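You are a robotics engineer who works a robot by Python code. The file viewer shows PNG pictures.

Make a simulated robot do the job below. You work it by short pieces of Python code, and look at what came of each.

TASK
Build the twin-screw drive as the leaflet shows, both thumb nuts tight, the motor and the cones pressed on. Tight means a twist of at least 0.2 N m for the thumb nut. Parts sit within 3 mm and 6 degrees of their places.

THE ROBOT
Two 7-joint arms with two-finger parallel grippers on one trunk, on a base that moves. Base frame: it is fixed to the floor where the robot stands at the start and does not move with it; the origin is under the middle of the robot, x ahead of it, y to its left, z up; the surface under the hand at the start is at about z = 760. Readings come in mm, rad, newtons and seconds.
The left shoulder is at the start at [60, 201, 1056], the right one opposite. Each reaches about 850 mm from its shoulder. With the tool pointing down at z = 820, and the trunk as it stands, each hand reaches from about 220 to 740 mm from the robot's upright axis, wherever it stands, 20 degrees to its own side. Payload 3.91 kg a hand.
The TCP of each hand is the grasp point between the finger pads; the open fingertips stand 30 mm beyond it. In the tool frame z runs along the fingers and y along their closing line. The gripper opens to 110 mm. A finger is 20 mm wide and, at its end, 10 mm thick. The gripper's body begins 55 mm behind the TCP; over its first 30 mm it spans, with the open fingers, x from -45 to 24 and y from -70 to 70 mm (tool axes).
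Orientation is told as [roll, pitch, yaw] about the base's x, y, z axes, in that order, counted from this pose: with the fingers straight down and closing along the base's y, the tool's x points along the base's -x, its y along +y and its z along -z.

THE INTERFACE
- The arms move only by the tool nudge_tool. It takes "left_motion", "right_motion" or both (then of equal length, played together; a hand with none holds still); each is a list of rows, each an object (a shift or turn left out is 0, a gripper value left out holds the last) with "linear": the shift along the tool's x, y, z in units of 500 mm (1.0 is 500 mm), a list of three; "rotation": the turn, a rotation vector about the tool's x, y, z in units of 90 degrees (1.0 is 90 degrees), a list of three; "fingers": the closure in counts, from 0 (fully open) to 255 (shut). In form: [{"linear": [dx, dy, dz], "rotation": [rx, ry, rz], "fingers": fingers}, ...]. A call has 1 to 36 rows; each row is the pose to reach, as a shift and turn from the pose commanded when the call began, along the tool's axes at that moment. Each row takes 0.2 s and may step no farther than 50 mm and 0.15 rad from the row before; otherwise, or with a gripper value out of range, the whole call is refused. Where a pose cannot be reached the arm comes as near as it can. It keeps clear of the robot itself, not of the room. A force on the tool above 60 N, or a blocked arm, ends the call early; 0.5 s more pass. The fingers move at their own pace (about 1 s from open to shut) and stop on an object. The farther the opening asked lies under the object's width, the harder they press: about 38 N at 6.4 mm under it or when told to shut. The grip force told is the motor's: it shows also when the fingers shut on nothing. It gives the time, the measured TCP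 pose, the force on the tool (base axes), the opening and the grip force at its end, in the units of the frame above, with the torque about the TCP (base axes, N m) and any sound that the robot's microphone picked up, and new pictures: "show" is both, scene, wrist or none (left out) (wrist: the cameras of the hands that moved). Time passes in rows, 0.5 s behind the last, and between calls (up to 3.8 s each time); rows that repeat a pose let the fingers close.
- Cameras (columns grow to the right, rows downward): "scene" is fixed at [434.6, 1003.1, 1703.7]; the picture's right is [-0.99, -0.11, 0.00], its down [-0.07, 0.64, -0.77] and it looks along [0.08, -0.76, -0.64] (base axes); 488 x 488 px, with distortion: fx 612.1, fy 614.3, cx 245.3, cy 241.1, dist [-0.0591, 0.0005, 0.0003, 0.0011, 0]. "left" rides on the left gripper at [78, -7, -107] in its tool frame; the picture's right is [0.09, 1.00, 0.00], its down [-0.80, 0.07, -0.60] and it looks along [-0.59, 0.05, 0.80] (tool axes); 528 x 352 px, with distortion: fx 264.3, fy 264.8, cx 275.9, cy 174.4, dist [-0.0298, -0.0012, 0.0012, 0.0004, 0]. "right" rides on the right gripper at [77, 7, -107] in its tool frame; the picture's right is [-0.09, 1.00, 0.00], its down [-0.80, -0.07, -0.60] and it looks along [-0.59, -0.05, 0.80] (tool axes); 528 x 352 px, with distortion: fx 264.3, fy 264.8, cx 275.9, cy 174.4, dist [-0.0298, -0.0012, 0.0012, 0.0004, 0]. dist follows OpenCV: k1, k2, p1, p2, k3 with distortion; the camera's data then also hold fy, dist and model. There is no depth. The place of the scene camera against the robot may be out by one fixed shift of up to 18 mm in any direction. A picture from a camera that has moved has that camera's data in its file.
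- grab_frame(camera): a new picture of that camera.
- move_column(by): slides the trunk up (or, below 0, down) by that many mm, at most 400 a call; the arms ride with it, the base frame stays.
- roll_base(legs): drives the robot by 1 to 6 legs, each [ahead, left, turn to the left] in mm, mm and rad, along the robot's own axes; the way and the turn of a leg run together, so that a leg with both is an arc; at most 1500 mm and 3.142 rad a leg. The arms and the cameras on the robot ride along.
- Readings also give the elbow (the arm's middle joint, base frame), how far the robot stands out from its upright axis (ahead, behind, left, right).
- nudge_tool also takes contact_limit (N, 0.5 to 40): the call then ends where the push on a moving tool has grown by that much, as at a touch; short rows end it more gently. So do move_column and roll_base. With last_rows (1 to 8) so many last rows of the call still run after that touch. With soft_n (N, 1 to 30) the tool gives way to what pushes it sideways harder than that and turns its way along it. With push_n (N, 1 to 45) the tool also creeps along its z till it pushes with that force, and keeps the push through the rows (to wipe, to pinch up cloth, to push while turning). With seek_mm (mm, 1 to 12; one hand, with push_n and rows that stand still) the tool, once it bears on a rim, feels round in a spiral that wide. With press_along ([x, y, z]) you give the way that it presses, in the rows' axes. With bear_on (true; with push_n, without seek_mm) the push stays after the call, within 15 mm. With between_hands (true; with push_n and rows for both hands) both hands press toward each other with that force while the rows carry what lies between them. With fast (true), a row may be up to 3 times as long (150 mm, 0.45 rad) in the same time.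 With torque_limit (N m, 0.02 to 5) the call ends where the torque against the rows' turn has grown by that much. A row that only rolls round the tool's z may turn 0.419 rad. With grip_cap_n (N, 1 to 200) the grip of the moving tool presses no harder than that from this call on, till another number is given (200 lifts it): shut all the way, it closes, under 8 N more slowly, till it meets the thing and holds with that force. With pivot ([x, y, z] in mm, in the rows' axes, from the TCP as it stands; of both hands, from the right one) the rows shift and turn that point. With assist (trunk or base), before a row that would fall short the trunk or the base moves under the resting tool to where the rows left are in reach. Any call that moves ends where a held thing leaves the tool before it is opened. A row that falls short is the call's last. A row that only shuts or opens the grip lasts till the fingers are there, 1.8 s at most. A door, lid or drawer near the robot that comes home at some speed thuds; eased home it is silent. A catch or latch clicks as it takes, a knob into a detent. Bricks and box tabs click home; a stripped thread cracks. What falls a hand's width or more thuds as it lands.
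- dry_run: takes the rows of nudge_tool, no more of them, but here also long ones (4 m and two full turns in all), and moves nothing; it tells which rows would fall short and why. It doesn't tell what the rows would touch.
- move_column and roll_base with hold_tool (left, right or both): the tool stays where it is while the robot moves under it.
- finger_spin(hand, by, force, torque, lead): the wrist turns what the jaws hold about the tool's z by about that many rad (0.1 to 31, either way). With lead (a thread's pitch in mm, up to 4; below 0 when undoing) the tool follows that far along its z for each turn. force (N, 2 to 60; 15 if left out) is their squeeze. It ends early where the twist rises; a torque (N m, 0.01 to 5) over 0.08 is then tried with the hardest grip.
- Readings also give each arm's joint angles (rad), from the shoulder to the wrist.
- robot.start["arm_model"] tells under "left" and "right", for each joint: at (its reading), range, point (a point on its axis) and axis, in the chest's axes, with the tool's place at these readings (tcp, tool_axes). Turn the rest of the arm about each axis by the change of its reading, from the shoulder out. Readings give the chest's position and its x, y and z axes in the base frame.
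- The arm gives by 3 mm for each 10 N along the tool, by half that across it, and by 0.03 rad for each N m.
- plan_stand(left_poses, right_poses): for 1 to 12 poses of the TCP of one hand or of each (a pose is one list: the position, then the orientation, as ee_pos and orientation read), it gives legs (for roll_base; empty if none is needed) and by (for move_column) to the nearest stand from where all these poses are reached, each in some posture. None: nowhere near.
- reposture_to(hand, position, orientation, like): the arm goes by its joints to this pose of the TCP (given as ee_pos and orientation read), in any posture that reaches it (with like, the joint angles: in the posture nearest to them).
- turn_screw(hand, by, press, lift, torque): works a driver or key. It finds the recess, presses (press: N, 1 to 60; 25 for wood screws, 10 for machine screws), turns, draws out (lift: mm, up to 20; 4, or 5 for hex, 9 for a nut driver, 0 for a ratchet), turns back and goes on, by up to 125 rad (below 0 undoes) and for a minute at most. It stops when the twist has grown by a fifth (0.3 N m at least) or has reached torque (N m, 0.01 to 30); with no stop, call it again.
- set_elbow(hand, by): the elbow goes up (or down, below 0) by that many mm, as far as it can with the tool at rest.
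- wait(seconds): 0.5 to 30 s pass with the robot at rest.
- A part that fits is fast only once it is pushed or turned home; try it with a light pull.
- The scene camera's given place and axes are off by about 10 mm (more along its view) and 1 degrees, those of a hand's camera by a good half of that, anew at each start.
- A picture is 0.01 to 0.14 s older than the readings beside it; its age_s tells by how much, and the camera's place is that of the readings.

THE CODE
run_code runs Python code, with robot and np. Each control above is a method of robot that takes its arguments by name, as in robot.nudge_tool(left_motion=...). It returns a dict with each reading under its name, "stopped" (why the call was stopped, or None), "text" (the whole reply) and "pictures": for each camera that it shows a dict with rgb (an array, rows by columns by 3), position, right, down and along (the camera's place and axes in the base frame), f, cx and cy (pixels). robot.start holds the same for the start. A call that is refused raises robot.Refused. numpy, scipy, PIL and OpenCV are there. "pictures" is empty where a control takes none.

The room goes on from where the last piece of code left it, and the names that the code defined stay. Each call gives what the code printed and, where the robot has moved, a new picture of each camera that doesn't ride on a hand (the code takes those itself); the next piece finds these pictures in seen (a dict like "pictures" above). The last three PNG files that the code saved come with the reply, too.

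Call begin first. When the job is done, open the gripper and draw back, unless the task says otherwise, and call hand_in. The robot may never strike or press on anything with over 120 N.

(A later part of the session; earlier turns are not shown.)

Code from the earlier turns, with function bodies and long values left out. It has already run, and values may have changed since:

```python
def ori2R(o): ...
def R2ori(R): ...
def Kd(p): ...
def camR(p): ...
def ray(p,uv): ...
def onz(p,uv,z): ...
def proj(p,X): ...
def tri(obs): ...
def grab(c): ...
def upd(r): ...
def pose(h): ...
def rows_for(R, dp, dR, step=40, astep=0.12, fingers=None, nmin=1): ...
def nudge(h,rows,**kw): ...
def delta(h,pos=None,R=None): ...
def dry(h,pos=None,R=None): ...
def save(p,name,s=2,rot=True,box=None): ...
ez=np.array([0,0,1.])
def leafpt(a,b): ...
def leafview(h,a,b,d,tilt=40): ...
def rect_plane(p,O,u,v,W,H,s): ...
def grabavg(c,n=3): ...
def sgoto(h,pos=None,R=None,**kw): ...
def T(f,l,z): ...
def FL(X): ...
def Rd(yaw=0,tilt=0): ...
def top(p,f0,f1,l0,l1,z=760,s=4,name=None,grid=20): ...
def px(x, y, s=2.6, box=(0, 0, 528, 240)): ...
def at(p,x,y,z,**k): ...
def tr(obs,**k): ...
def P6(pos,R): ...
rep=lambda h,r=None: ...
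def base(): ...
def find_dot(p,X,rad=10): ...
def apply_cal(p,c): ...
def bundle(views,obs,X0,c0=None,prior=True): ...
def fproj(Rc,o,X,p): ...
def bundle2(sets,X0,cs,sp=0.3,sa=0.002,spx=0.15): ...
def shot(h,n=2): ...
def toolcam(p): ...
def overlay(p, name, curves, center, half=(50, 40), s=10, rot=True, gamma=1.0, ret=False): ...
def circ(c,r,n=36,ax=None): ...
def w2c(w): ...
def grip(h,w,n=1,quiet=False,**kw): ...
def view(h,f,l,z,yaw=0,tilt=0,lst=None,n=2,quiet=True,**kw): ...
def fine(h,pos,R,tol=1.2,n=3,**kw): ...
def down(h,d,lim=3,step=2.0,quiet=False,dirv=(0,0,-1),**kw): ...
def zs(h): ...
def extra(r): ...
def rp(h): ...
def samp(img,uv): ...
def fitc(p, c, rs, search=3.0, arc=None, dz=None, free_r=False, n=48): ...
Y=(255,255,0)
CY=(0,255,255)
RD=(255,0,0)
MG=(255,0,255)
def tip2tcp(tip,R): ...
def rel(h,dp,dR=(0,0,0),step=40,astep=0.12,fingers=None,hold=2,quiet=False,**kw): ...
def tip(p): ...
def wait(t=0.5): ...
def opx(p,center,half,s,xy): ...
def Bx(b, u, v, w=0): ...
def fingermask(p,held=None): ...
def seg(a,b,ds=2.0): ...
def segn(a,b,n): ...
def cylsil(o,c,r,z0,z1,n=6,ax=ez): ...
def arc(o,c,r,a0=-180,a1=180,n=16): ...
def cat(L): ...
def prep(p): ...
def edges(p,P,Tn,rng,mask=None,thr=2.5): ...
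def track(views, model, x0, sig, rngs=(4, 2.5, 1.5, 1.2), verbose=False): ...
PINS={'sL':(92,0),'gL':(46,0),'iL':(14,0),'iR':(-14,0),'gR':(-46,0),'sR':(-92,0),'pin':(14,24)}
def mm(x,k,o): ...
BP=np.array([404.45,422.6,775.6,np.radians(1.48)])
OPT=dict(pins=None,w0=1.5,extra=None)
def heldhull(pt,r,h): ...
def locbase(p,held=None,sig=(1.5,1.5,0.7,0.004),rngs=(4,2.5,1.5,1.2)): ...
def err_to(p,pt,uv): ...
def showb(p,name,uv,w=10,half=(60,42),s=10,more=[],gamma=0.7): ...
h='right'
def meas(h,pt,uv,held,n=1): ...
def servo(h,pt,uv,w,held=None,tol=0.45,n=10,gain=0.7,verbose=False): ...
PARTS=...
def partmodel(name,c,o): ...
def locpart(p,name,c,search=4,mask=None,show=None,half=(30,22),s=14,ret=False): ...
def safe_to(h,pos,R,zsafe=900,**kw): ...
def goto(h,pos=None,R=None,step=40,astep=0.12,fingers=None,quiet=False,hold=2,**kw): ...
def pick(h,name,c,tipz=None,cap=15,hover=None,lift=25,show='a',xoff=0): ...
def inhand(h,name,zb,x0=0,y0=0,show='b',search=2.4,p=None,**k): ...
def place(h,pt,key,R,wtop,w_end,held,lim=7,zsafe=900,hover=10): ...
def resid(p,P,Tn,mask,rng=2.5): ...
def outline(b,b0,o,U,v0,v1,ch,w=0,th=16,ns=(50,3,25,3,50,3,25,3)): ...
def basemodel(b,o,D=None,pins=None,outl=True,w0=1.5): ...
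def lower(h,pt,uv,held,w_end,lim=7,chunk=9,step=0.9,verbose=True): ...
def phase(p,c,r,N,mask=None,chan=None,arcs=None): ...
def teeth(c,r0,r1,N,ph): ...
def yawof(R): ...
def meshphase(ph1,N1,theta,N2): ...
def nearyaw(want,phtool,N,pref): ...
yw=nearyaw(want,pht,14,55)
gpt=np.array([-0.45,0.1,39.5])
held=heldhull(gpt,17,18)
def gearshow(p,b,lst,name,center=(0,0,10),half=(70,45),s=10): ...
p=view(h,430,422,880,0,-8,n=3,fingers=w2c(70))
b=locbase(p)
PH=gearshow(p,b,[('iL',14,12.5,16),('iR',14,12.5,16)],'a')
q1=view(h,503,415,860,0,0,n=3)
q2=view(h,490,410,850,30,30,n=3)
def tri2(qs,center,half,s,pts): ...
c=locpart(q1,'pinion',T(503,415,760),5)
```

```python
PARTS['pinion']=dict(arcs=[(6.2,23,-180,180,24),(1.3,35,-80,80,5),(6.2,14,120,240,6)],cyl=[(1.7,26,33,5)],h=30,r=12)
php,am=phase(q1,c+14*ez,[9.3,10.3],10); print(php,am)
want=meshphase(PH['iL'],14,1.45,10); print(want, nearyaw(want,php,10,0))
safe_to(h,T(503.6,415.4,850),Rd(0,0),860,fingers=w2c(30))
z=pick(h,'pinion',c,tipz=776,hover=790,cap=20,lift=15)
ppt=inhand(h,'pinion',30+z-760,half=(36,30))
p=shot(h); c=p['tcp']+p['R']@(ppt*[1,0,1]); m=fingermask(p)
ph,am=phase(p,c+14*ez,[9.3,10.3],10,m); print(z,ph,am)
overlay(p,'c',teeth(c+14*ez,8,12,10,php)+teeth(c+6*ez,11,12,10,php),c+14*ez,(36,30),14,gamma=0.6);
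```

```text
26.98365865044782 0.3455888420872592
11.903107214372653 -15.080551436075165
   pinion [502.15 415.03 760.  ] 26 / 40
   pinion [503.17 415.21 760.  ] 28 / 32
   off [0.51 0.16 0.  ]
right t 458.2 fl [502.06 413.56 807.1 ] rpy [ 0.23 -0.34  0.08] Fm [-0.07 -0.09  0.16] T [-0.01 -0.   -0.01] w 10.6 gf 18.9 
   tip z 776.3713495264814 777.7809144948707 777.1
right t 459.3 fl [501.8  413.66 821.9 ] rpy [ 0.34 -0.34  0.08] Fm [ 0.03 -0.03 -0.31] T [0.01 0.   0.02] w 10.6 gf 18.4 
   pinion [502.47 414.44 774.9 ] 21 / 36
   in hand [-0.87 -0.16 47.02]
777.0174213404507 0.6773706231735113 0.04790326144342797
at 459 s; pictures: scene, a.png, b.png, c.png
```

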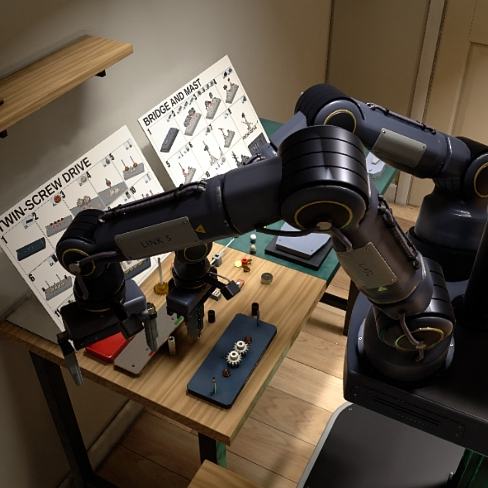

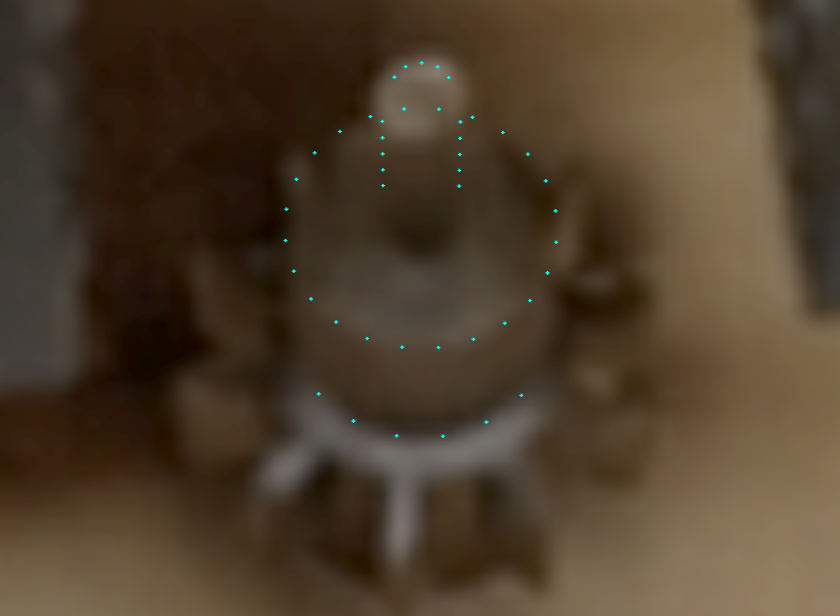

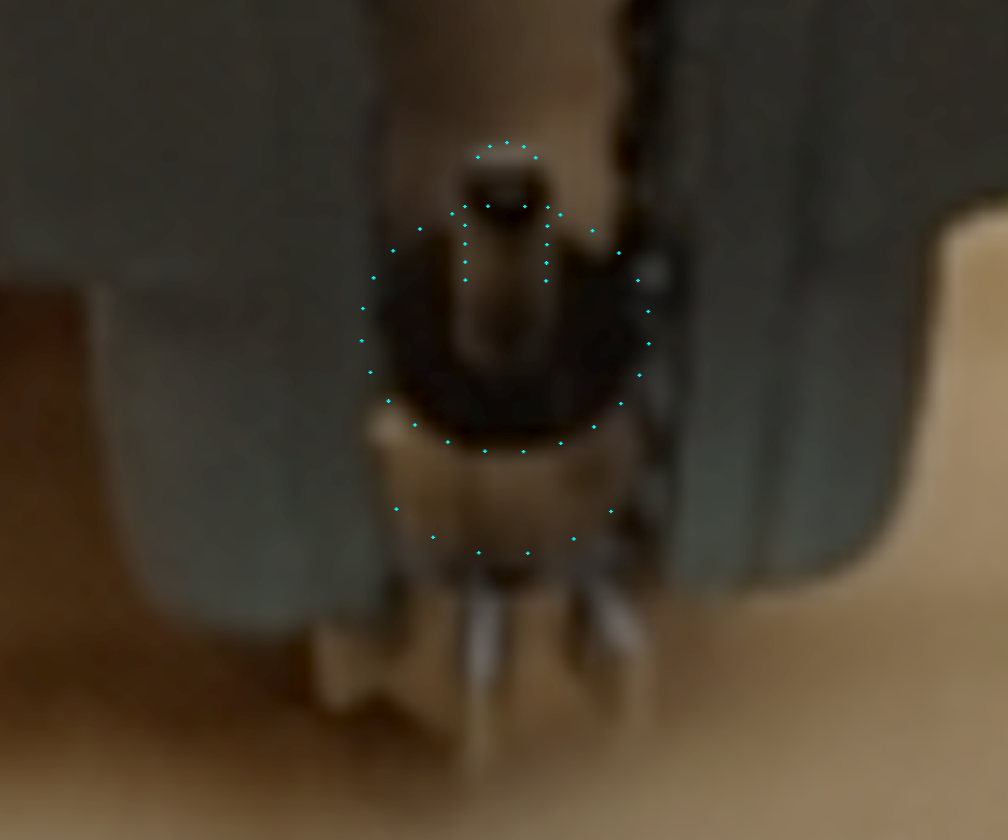

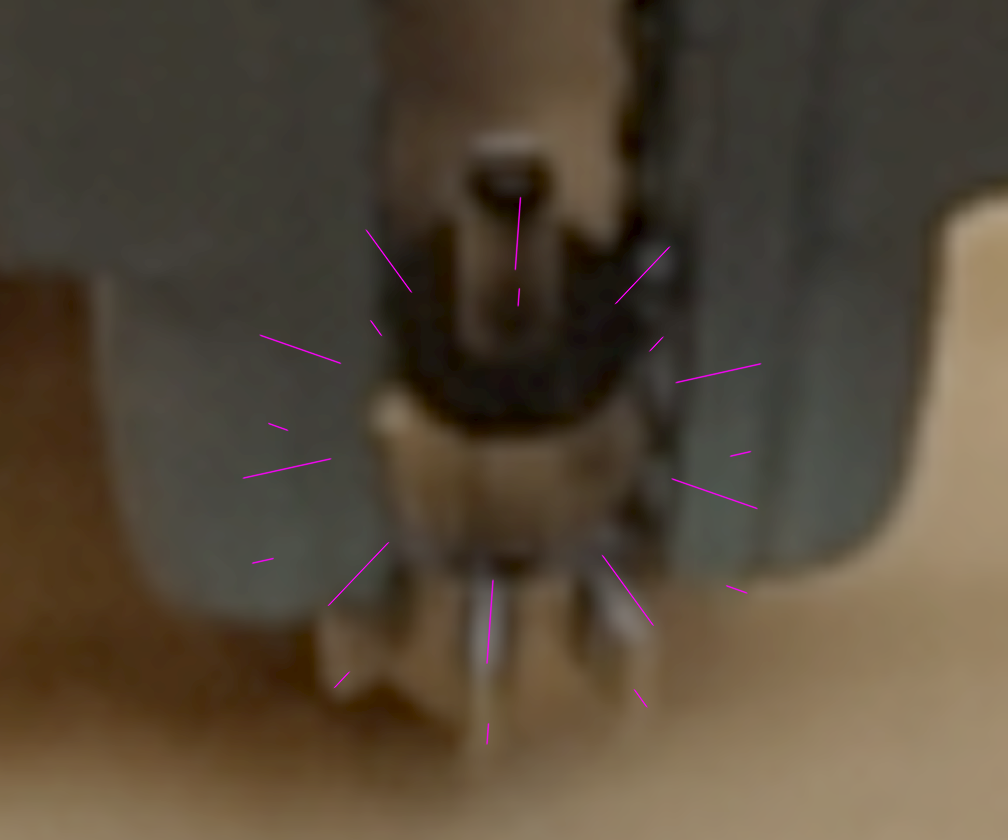

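```python
ppt=np.array([-0.75,0.0,47.0]); held=heldhull(ppt,13,36)
rel(h,[0,0,50],step=15,quiet=True,hold=0)
uv=PINS['pin']; R=Rd(-15,0)
safe_to(h,Bx(BP,*uv,26)-R@ppt,R,880)
p=servo(h,ppt,uv,14,held); showb(p,'b',uv)
cur,p=lower(h,ppt,uv,held,0); rp(h)
showb(p,'a',uv)
```

```text
servo 6 [0.2 0.1 0.4] base [405.48 421.78 774.54] 1.37 132 149
   at [-0.69 -0.01  4.48] F [-0.05 -1.21 -0.5 ] 
   at [-0.63  0.1   1.19] F [ 0.61 -0.18 -0.3 ] STOP
right t 473.4 fl [426.11 436.89 823.4 ] rpy [  0.06  -0.23 -14.93] F [ 0.61 -0.18 -0.3 ] T [-0.1  -0.03  0.  ] w 10.5 gf 18.6 stopped in row 10 (right hand): the force on the tool changed by as much as was asked; the commanded pose now lies on the row's line, as far along as the tool got
at 473 s; pictures: scene, b.png, a.png
```

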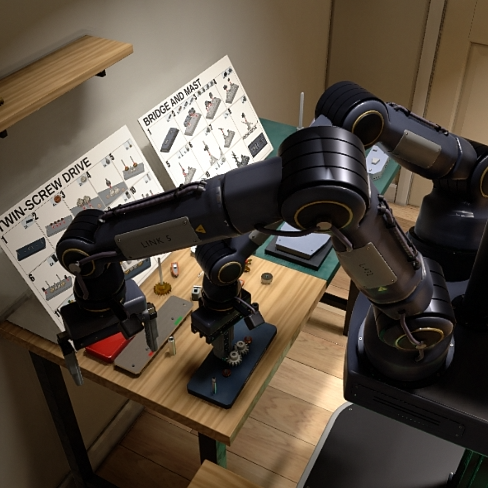

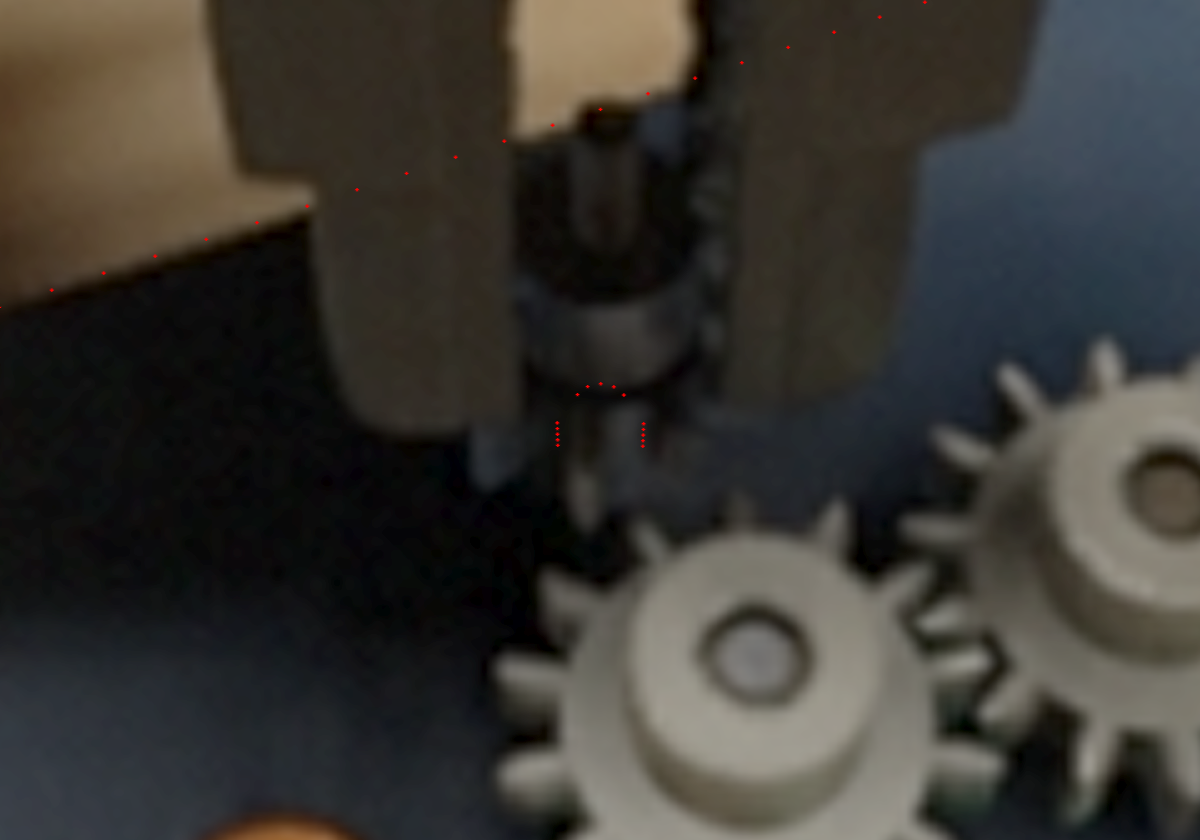

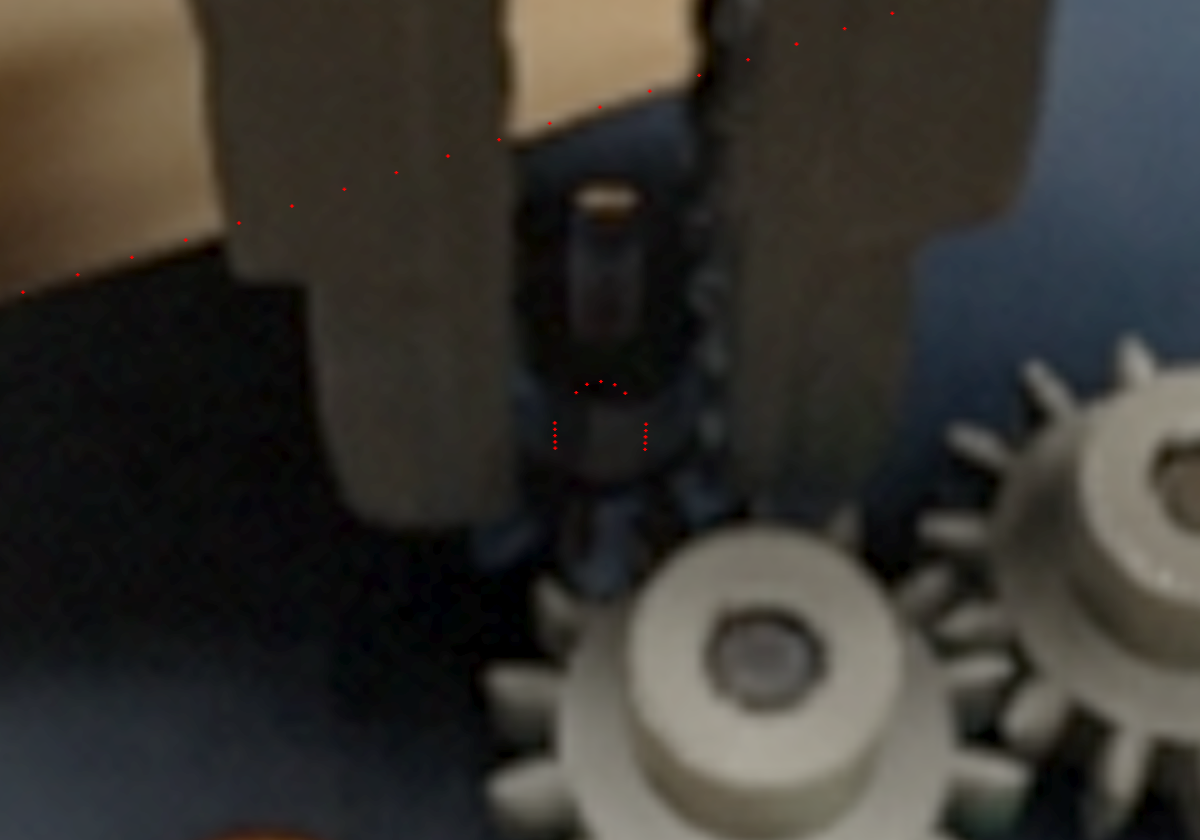

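```python
grip(h,20,quiet=True); rel(h,[0,0,60],step=8,quiet=True)
OPT['pins']=['sL','sR','gL','gR']
p=view(h,440,422,885,0,-8,n=3,fingers=w2c(70)); b=locbase(p); print(b)
PH=gearshow(p,b,[('iL',14,12.5,16),('iR',14,12.5,16),('pin',10,14,12)],'a',center=(0,10,10))
goto(h,T(450,380,950),None,quiet=True,hold=0)
q1=view(h,538,-87,930,0,0,n=3); q2=view(h,520,-60,915,-30,25,n=3)
for q,n in ((q1,'b'),(q2,'c')): overlay(q,n,[],T(538,-87,800),(45,65),7,gamma=0.8)
```

```text
[402.7  422.58 775.39   0.02]
iL 6.6 0.53
iR 9.9 0.46
pin 8.6 0.5
at 483 s; pictures: scene, a.png, b.png, c.png
```

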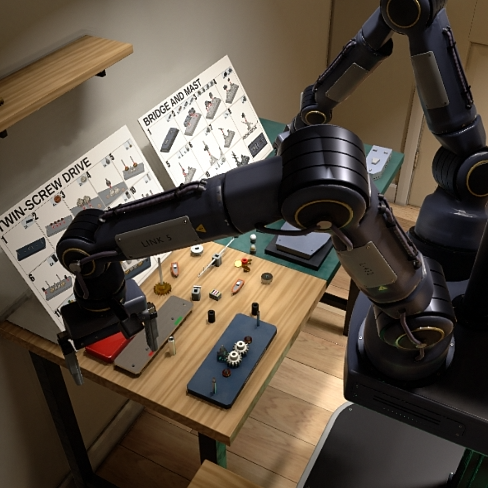

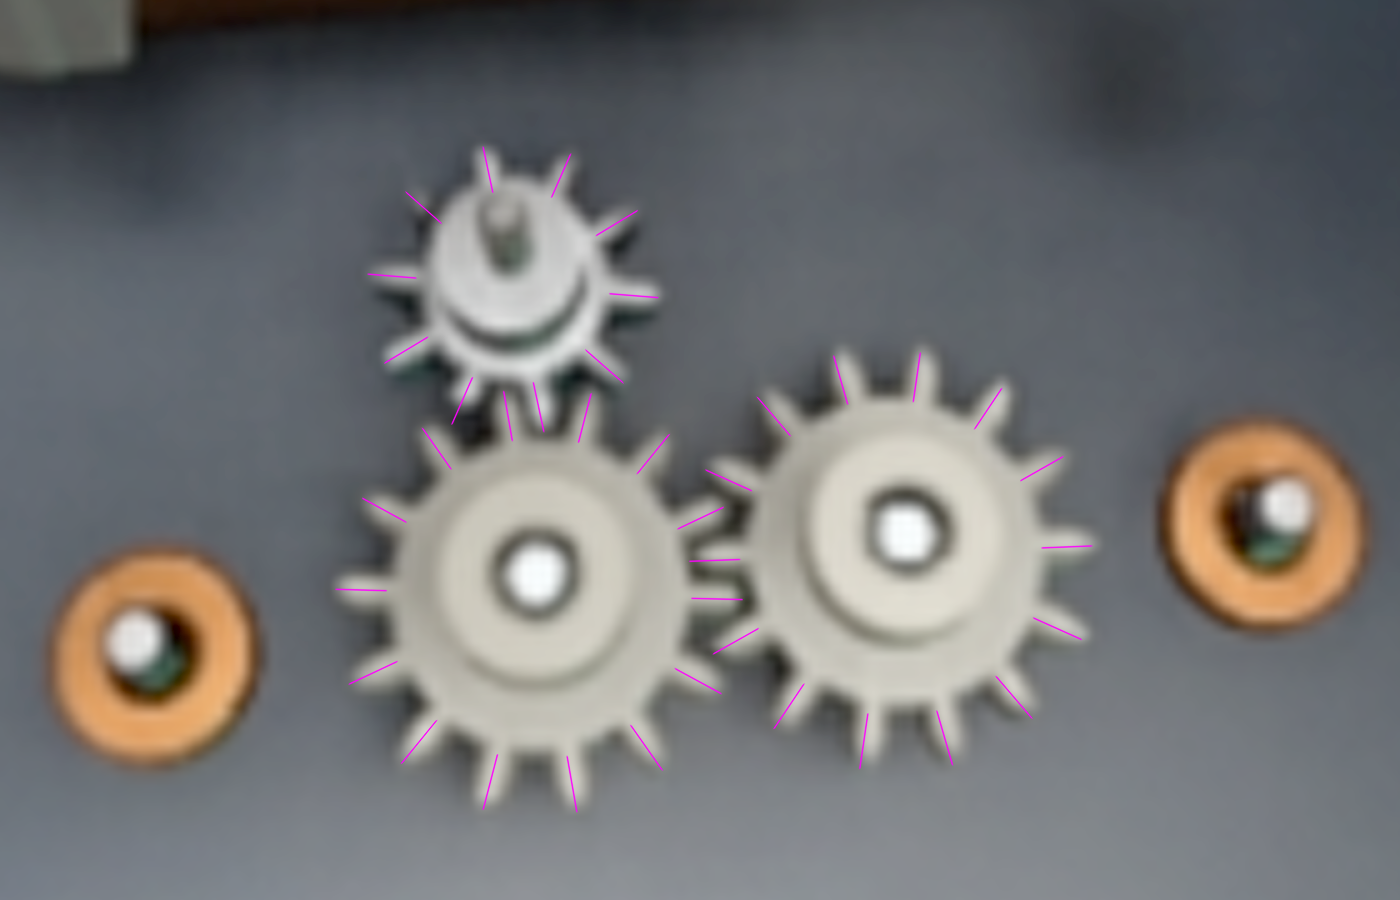

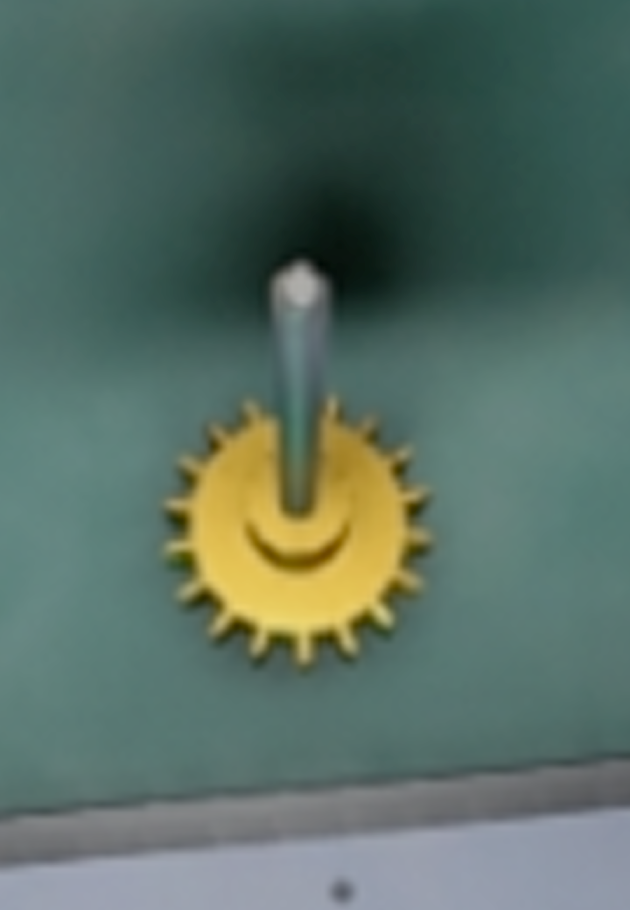

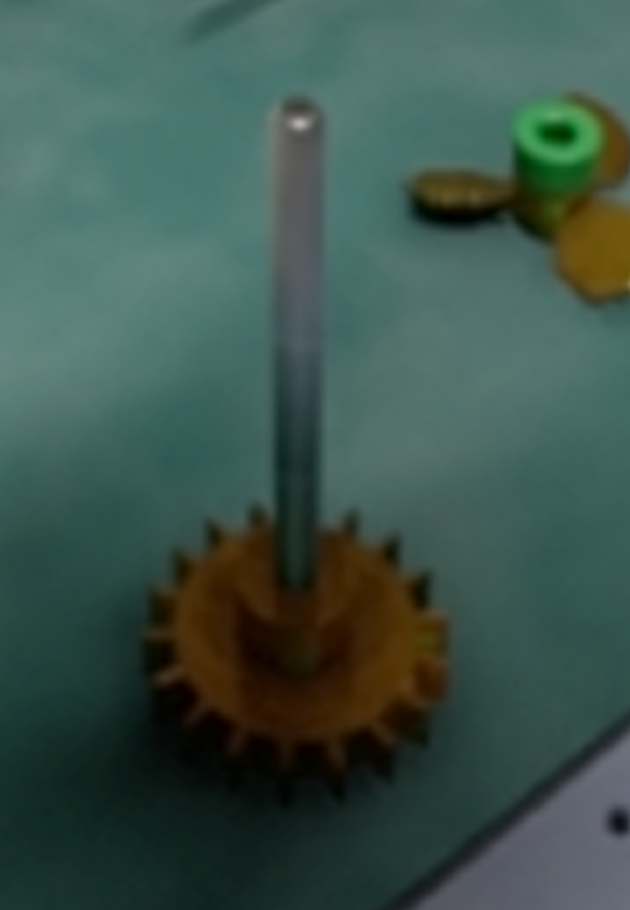

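```python
BP[:3]=[403.8,422.4,775.1]; BP[3]=np.radians(1.4)
for nm,u in dict(top=[(301,284),(298,111)],hub=[(298,503),(296,578)],gear=[(298,527),(295,637)]).items(): print(nm,tri2([q1,q2],T(538,-87,800),(45,65),7,u))
PARTS['shaft']=dict(arcs=[(7.5,16,100,260,8),(7.5,8,110,250,8)],cyl=[(3,20,80,12)],h=30,r=20)
def locgear(p,c,N,r,w,mask=None,search=2.0):
    best=None; c=np.array(c,float)
    for sr,st in ((search,0.5),(0.4,0.2)):
        g=np.arange(-sr,sr+.01,st); cand=[(phase(p,c+T(a,b,w),[r-2.8,r-1.8,r-0.9],N,mask),a,b) for a in g for b in g]
        (ph,am),a,b=max(cand,key=lambda x:x[0][1]); c=c+T(a,b,0)
    return c,ph,am
c,phs,am=locgear(q1,T(537.5,-86,760),18,20,7.5,search=3); print(FL(c),phs,am)
for q,n in ((q1,'b'),(q2,'c')):
    overlay(q,n,[(circ(c+16*ez,7.5),CY),(circ(c+90*ez,2,24),CY),(circ(c+8*ez,16),Y),(circ(c+8*ez,7.5),RD)]+teeth(c+8*ez,16,20,18,phs),T(538,-87,800),(45,65),7,gamma=0.6)
```

```text
top (array([539.25, -85.06, 852.77]), 0.1)
hub (array([538.57, -84.83, 778.58]), 0.1)
gear (array([538.7 , -84.87, 766.82]), 0.2)
[539.8 -85.  760. ] 17.330995511113034 0.49858503729948184
at 483 s; pictures: b.png, c.png
```

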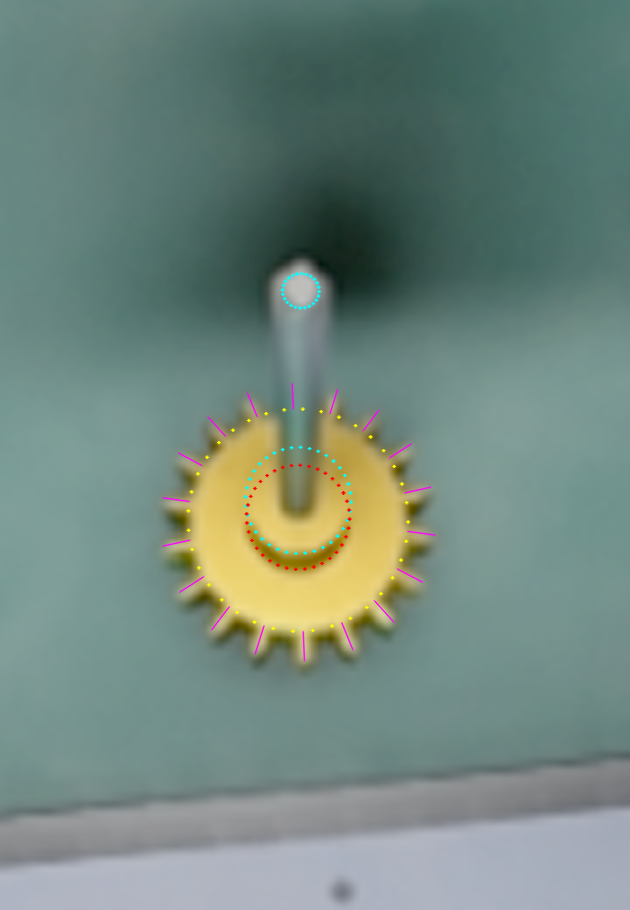

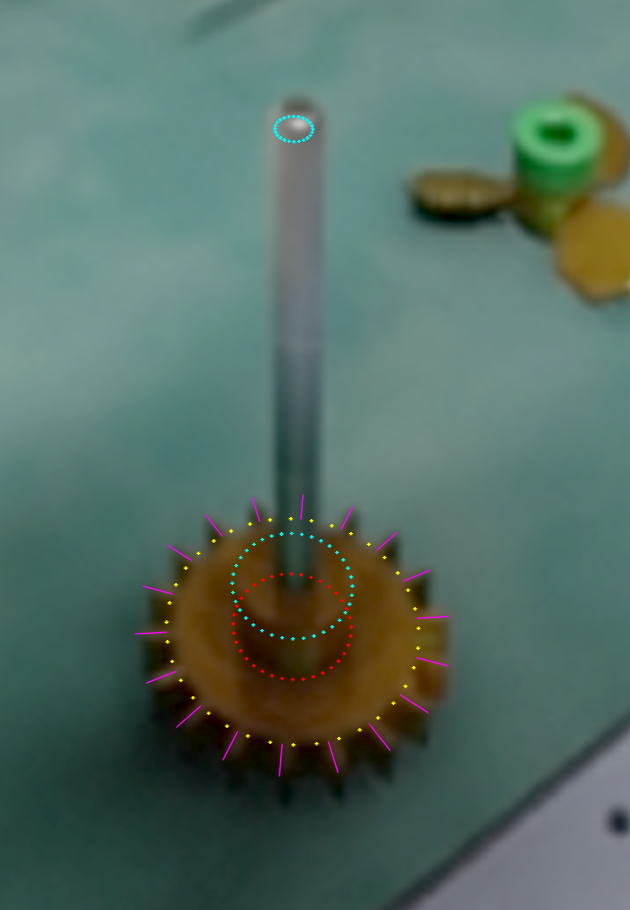

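```python
PARTS['shaft']=dict(arcs=[(7.4,18,100,260,10),(7.4,8,110,250,10),(16,7.5,100,260,18)],cyl=[(3,22,50,8)],h=24,r=20)
want=meshphase(PH['iR'],14,-88.6,18); print(want, nearyaw(want,phs,18,0))
c=T(539,-85,760)
safe_to(h,c+[0,0,140],Rd(0,0),920,fingers=w2c(36))
z=pick(h,'shaft',c,tipz=783,hover=795,cap=30,lift=12)
spt=inhand(h,'shaft',30+z-760,half=(40,34),s=12)
p=shot(h); c=p['tcp']+p['R']@(spt*[1,0,1]); m=fingermask(p)
ph,am=phase(p,c+7*ez,[17.3,18.3],18,m); print(z,ph,am)
overlay(p,'c',teeth(c+7*ez,16,20,18,ph)+teeth(c,19,20,18,ph),c+14*ez,(40,34),12,gamma=0.6);
```

```text
4.767084979867178 7.436089468754144
   shaft [539.16 -85.5  760.  ] 30 / 52
   shaft [538.54 -84.94 760.  ] 31 / 53
   shaft [539.12 -85.41 760.  ] 31 / 52
   off [ 0.3  -0.56  0.  ]
right t 494.6 fl [537.81 -85.86 814.2 ] rpy [-0.06 -0.17  0.26] Fm [-0.06  0.21  0.32] T [-0.01 -0.03  0.  ] w 5.6 gf 37.4 
   tip z 783.261738032238 784.3051091624109 784.2
right t 495.5 fl [538.37 -86.17 825.4 ] rpy [ 0.   -0.17  0.03] Fm [-0.28  0.42 -0.61] T [0.03 0.02 0.01] w 5.5 gf 37.5 
   shaft [540.4  -85.17 772.64] 29 / 38
   in hand [-1.19  0.07 53.66]
783.6556157315496 17.690225897097427 0.2636590190877245
at 496 s; pictures: scene, a.png, b.png, c.png
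```

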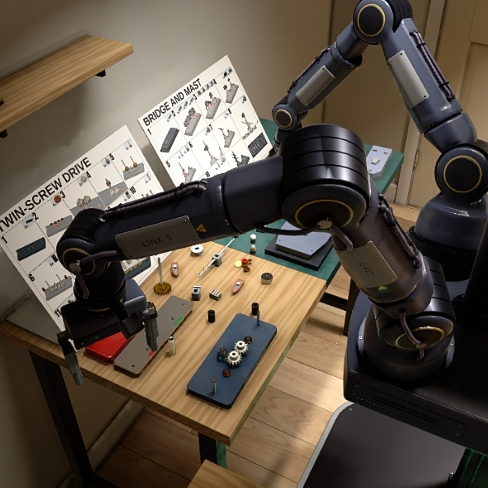

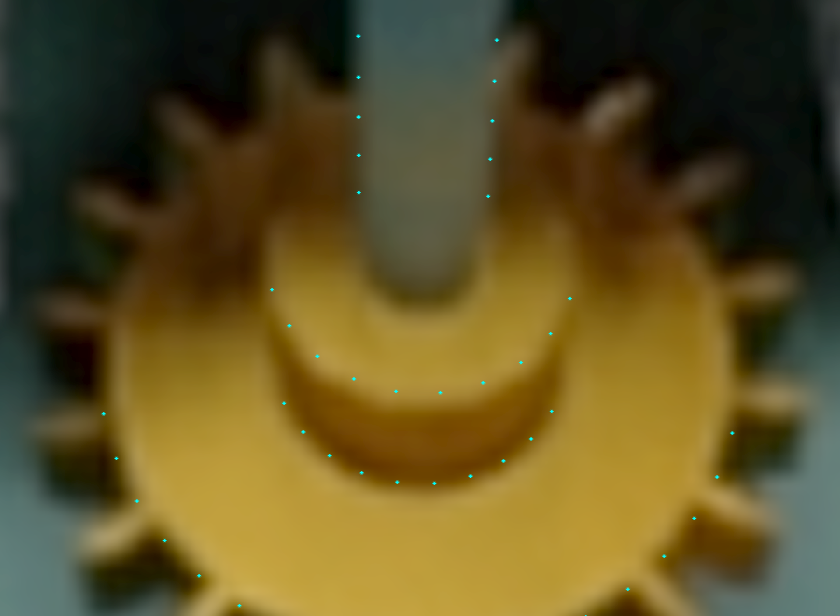

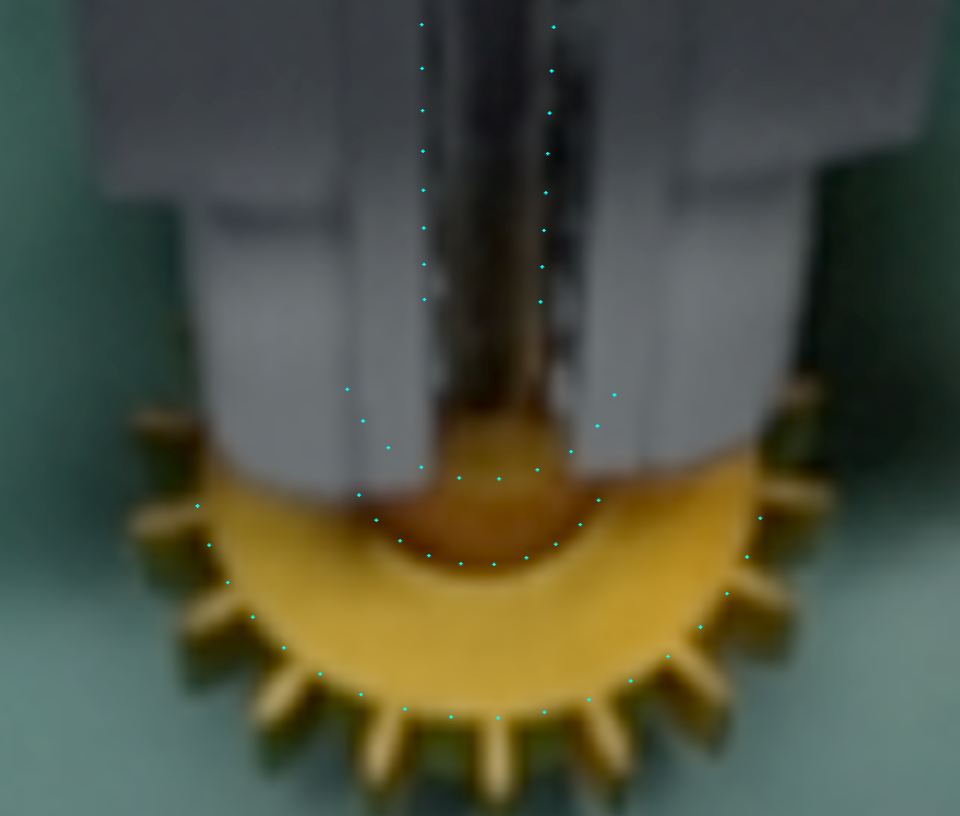

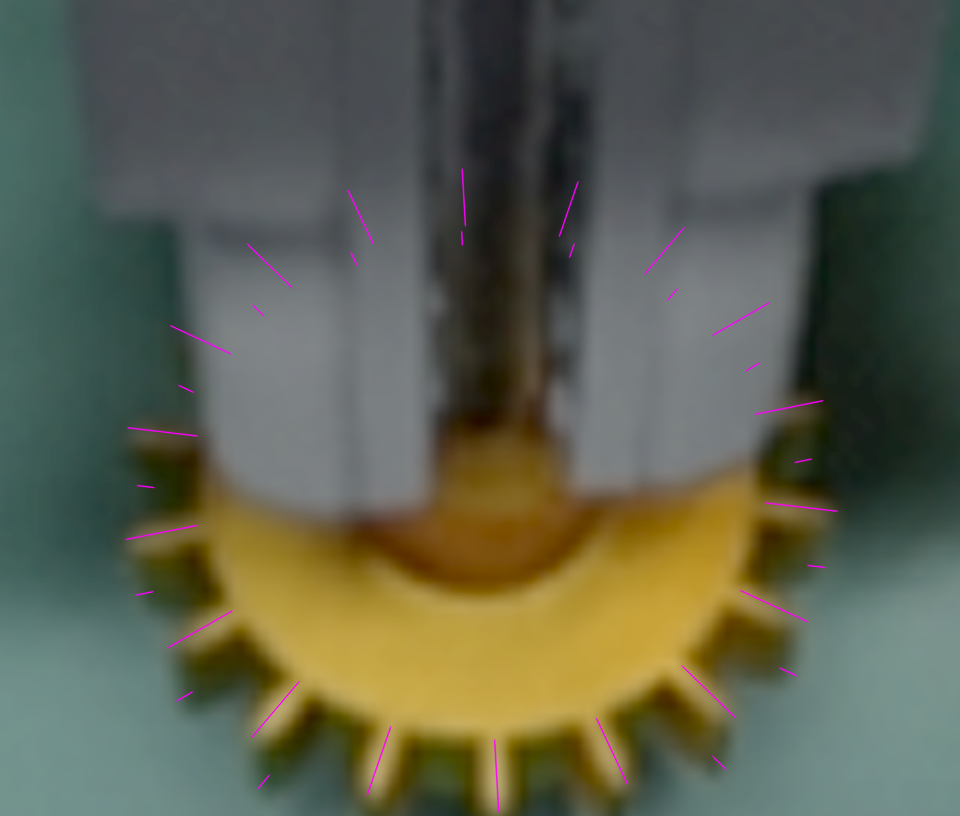

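```python
spt=np.array([-0.9,0.05,53.7]); held=heldhull(spt,21,20)
yw=nearyaw(want,ph-yawof(p['R']),18,5); print(yw)
rel(h,[0,0,60],step=15,quiet=True,hold=0)
OPT['pins']=['sL','sR','gL']
uv=PINS['gR']; R=Rd(yw,0)
safe_to(h,Bx(BP,*uv,34)-R@spt,R,940)
p=servo(h,spt,uv,26,held)
p=servo(h,spt,uv,16,held); showb(p,'b',uv)
cur,p=lower(h,spt,uv,held,6); rp(h)
showb(p,'a',uv)
```

```text
7.321720143332495
  servo 9 [ 0.01  0.01 -1.39] base [403.41 422.   775.08] 1.47 138 147
  servo 2 [ 0.23  0.18 -0.07] base [405.5  422.05 775.33] 1.49 132 145
   at [0.03 0.13 7.6 ] F [-2.01 -1.69  0.8 ] 
   at [-0.52  0.22  7.32] F [ 0.27 -1.19 -0.6 ] STOP
right t 514.6 fl [403.58 377.25 837.5 ] rpy [-0.23  0.06  7.19] F [ 0.27 -1.19 -0.6 ] T [-0.06 -0.04 -0.05] w 5.5 gf 36.9 stopped in row 5 (right hand): the force on the tool changed by as much as was asked; the commanded pose now lies on the row's line, as far along as the tool got
at 515 s; pictures: scene, b.png, a.png
```

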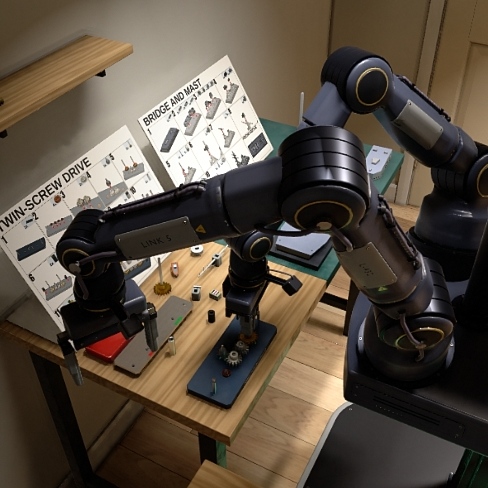

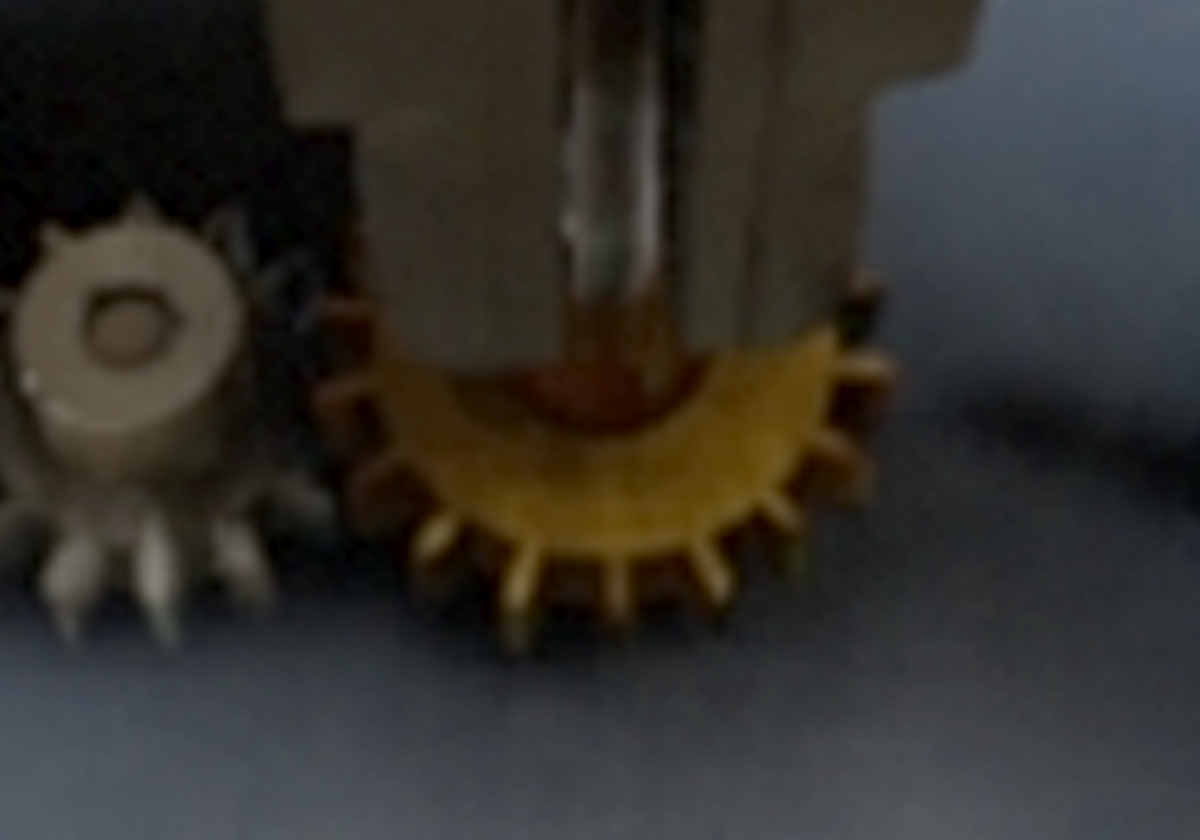

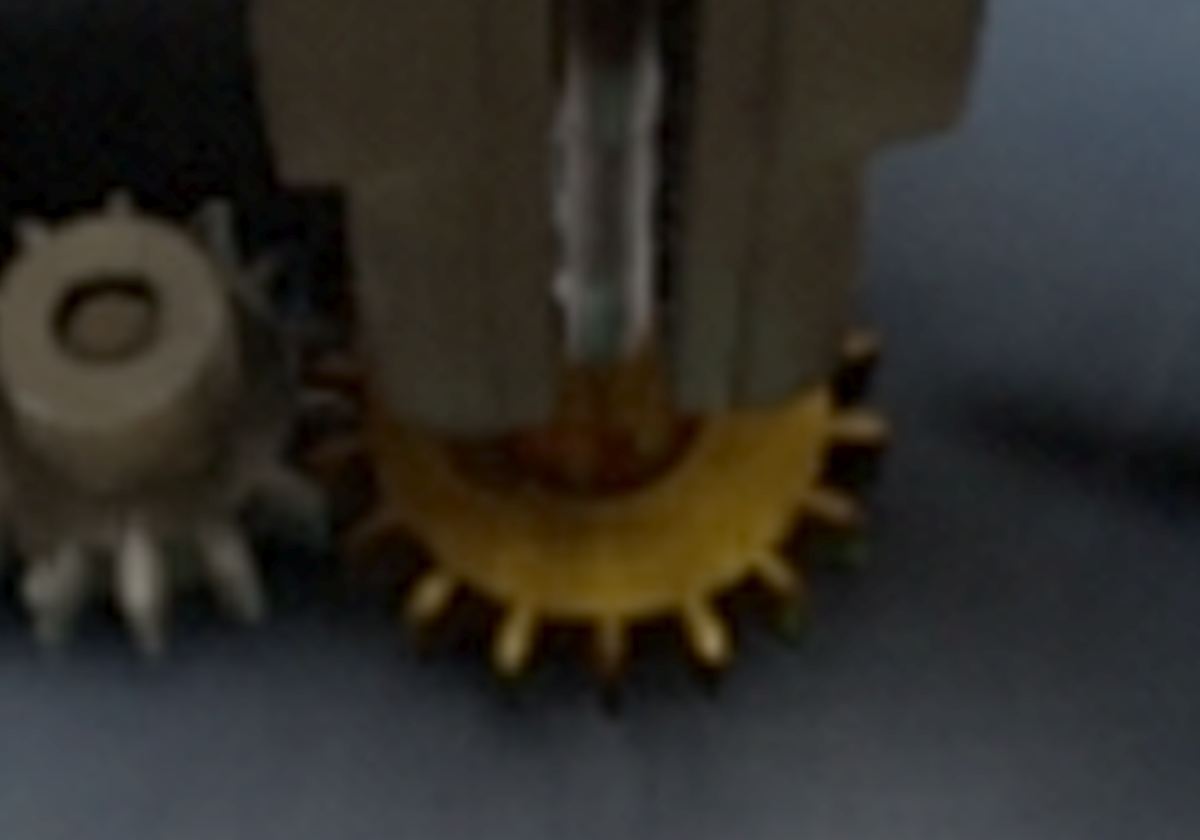

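```python
grip(h,26,quiet=True); rel(h,[0,0,40],step=8,quiet=True,hold=0); rel(h,[0,0,65],step=15,quiet=True)
p=view(h,440,410,945,0,-5,n=3,fingers=w2c(70)); b=locbase(p); print(b)
PH=gearshow(p,b,[('iL',14,12.5,16),('iR',14,12.5,16),('pin',10,14,12),('gR',18,13,20)],'a',center=(-5,10,10),half=(65,45),s=10)
q1=view(h,640,308,935,0,0,n=3,fingers=w2c(50))
c,phs,am=locgear(q1,T(643,308,760),18,20,7.5,search=5); print(FL(c),phs,am)
overlay(q1,'b',[(circ(c+18*ez,7.5),CY),(circ(c+93*ez,2,24),CY),(circ(c+8*ez,16),Y)]+teeth(c+8*ez,16,20,18,phs),c+30*ez,(80,55),8,gamma=0.7);
```

```text
[405.98 421.85 775.03   0.02]
iL 6.7 0.53
iR 10.6 0.5
pin 8.5 0.5
gR 5.0 0.5
[639.8 306.  760. ] 13.825267388381583 0.1425200573859752
at 521 s; pictures: scene, a.png, b.png
```

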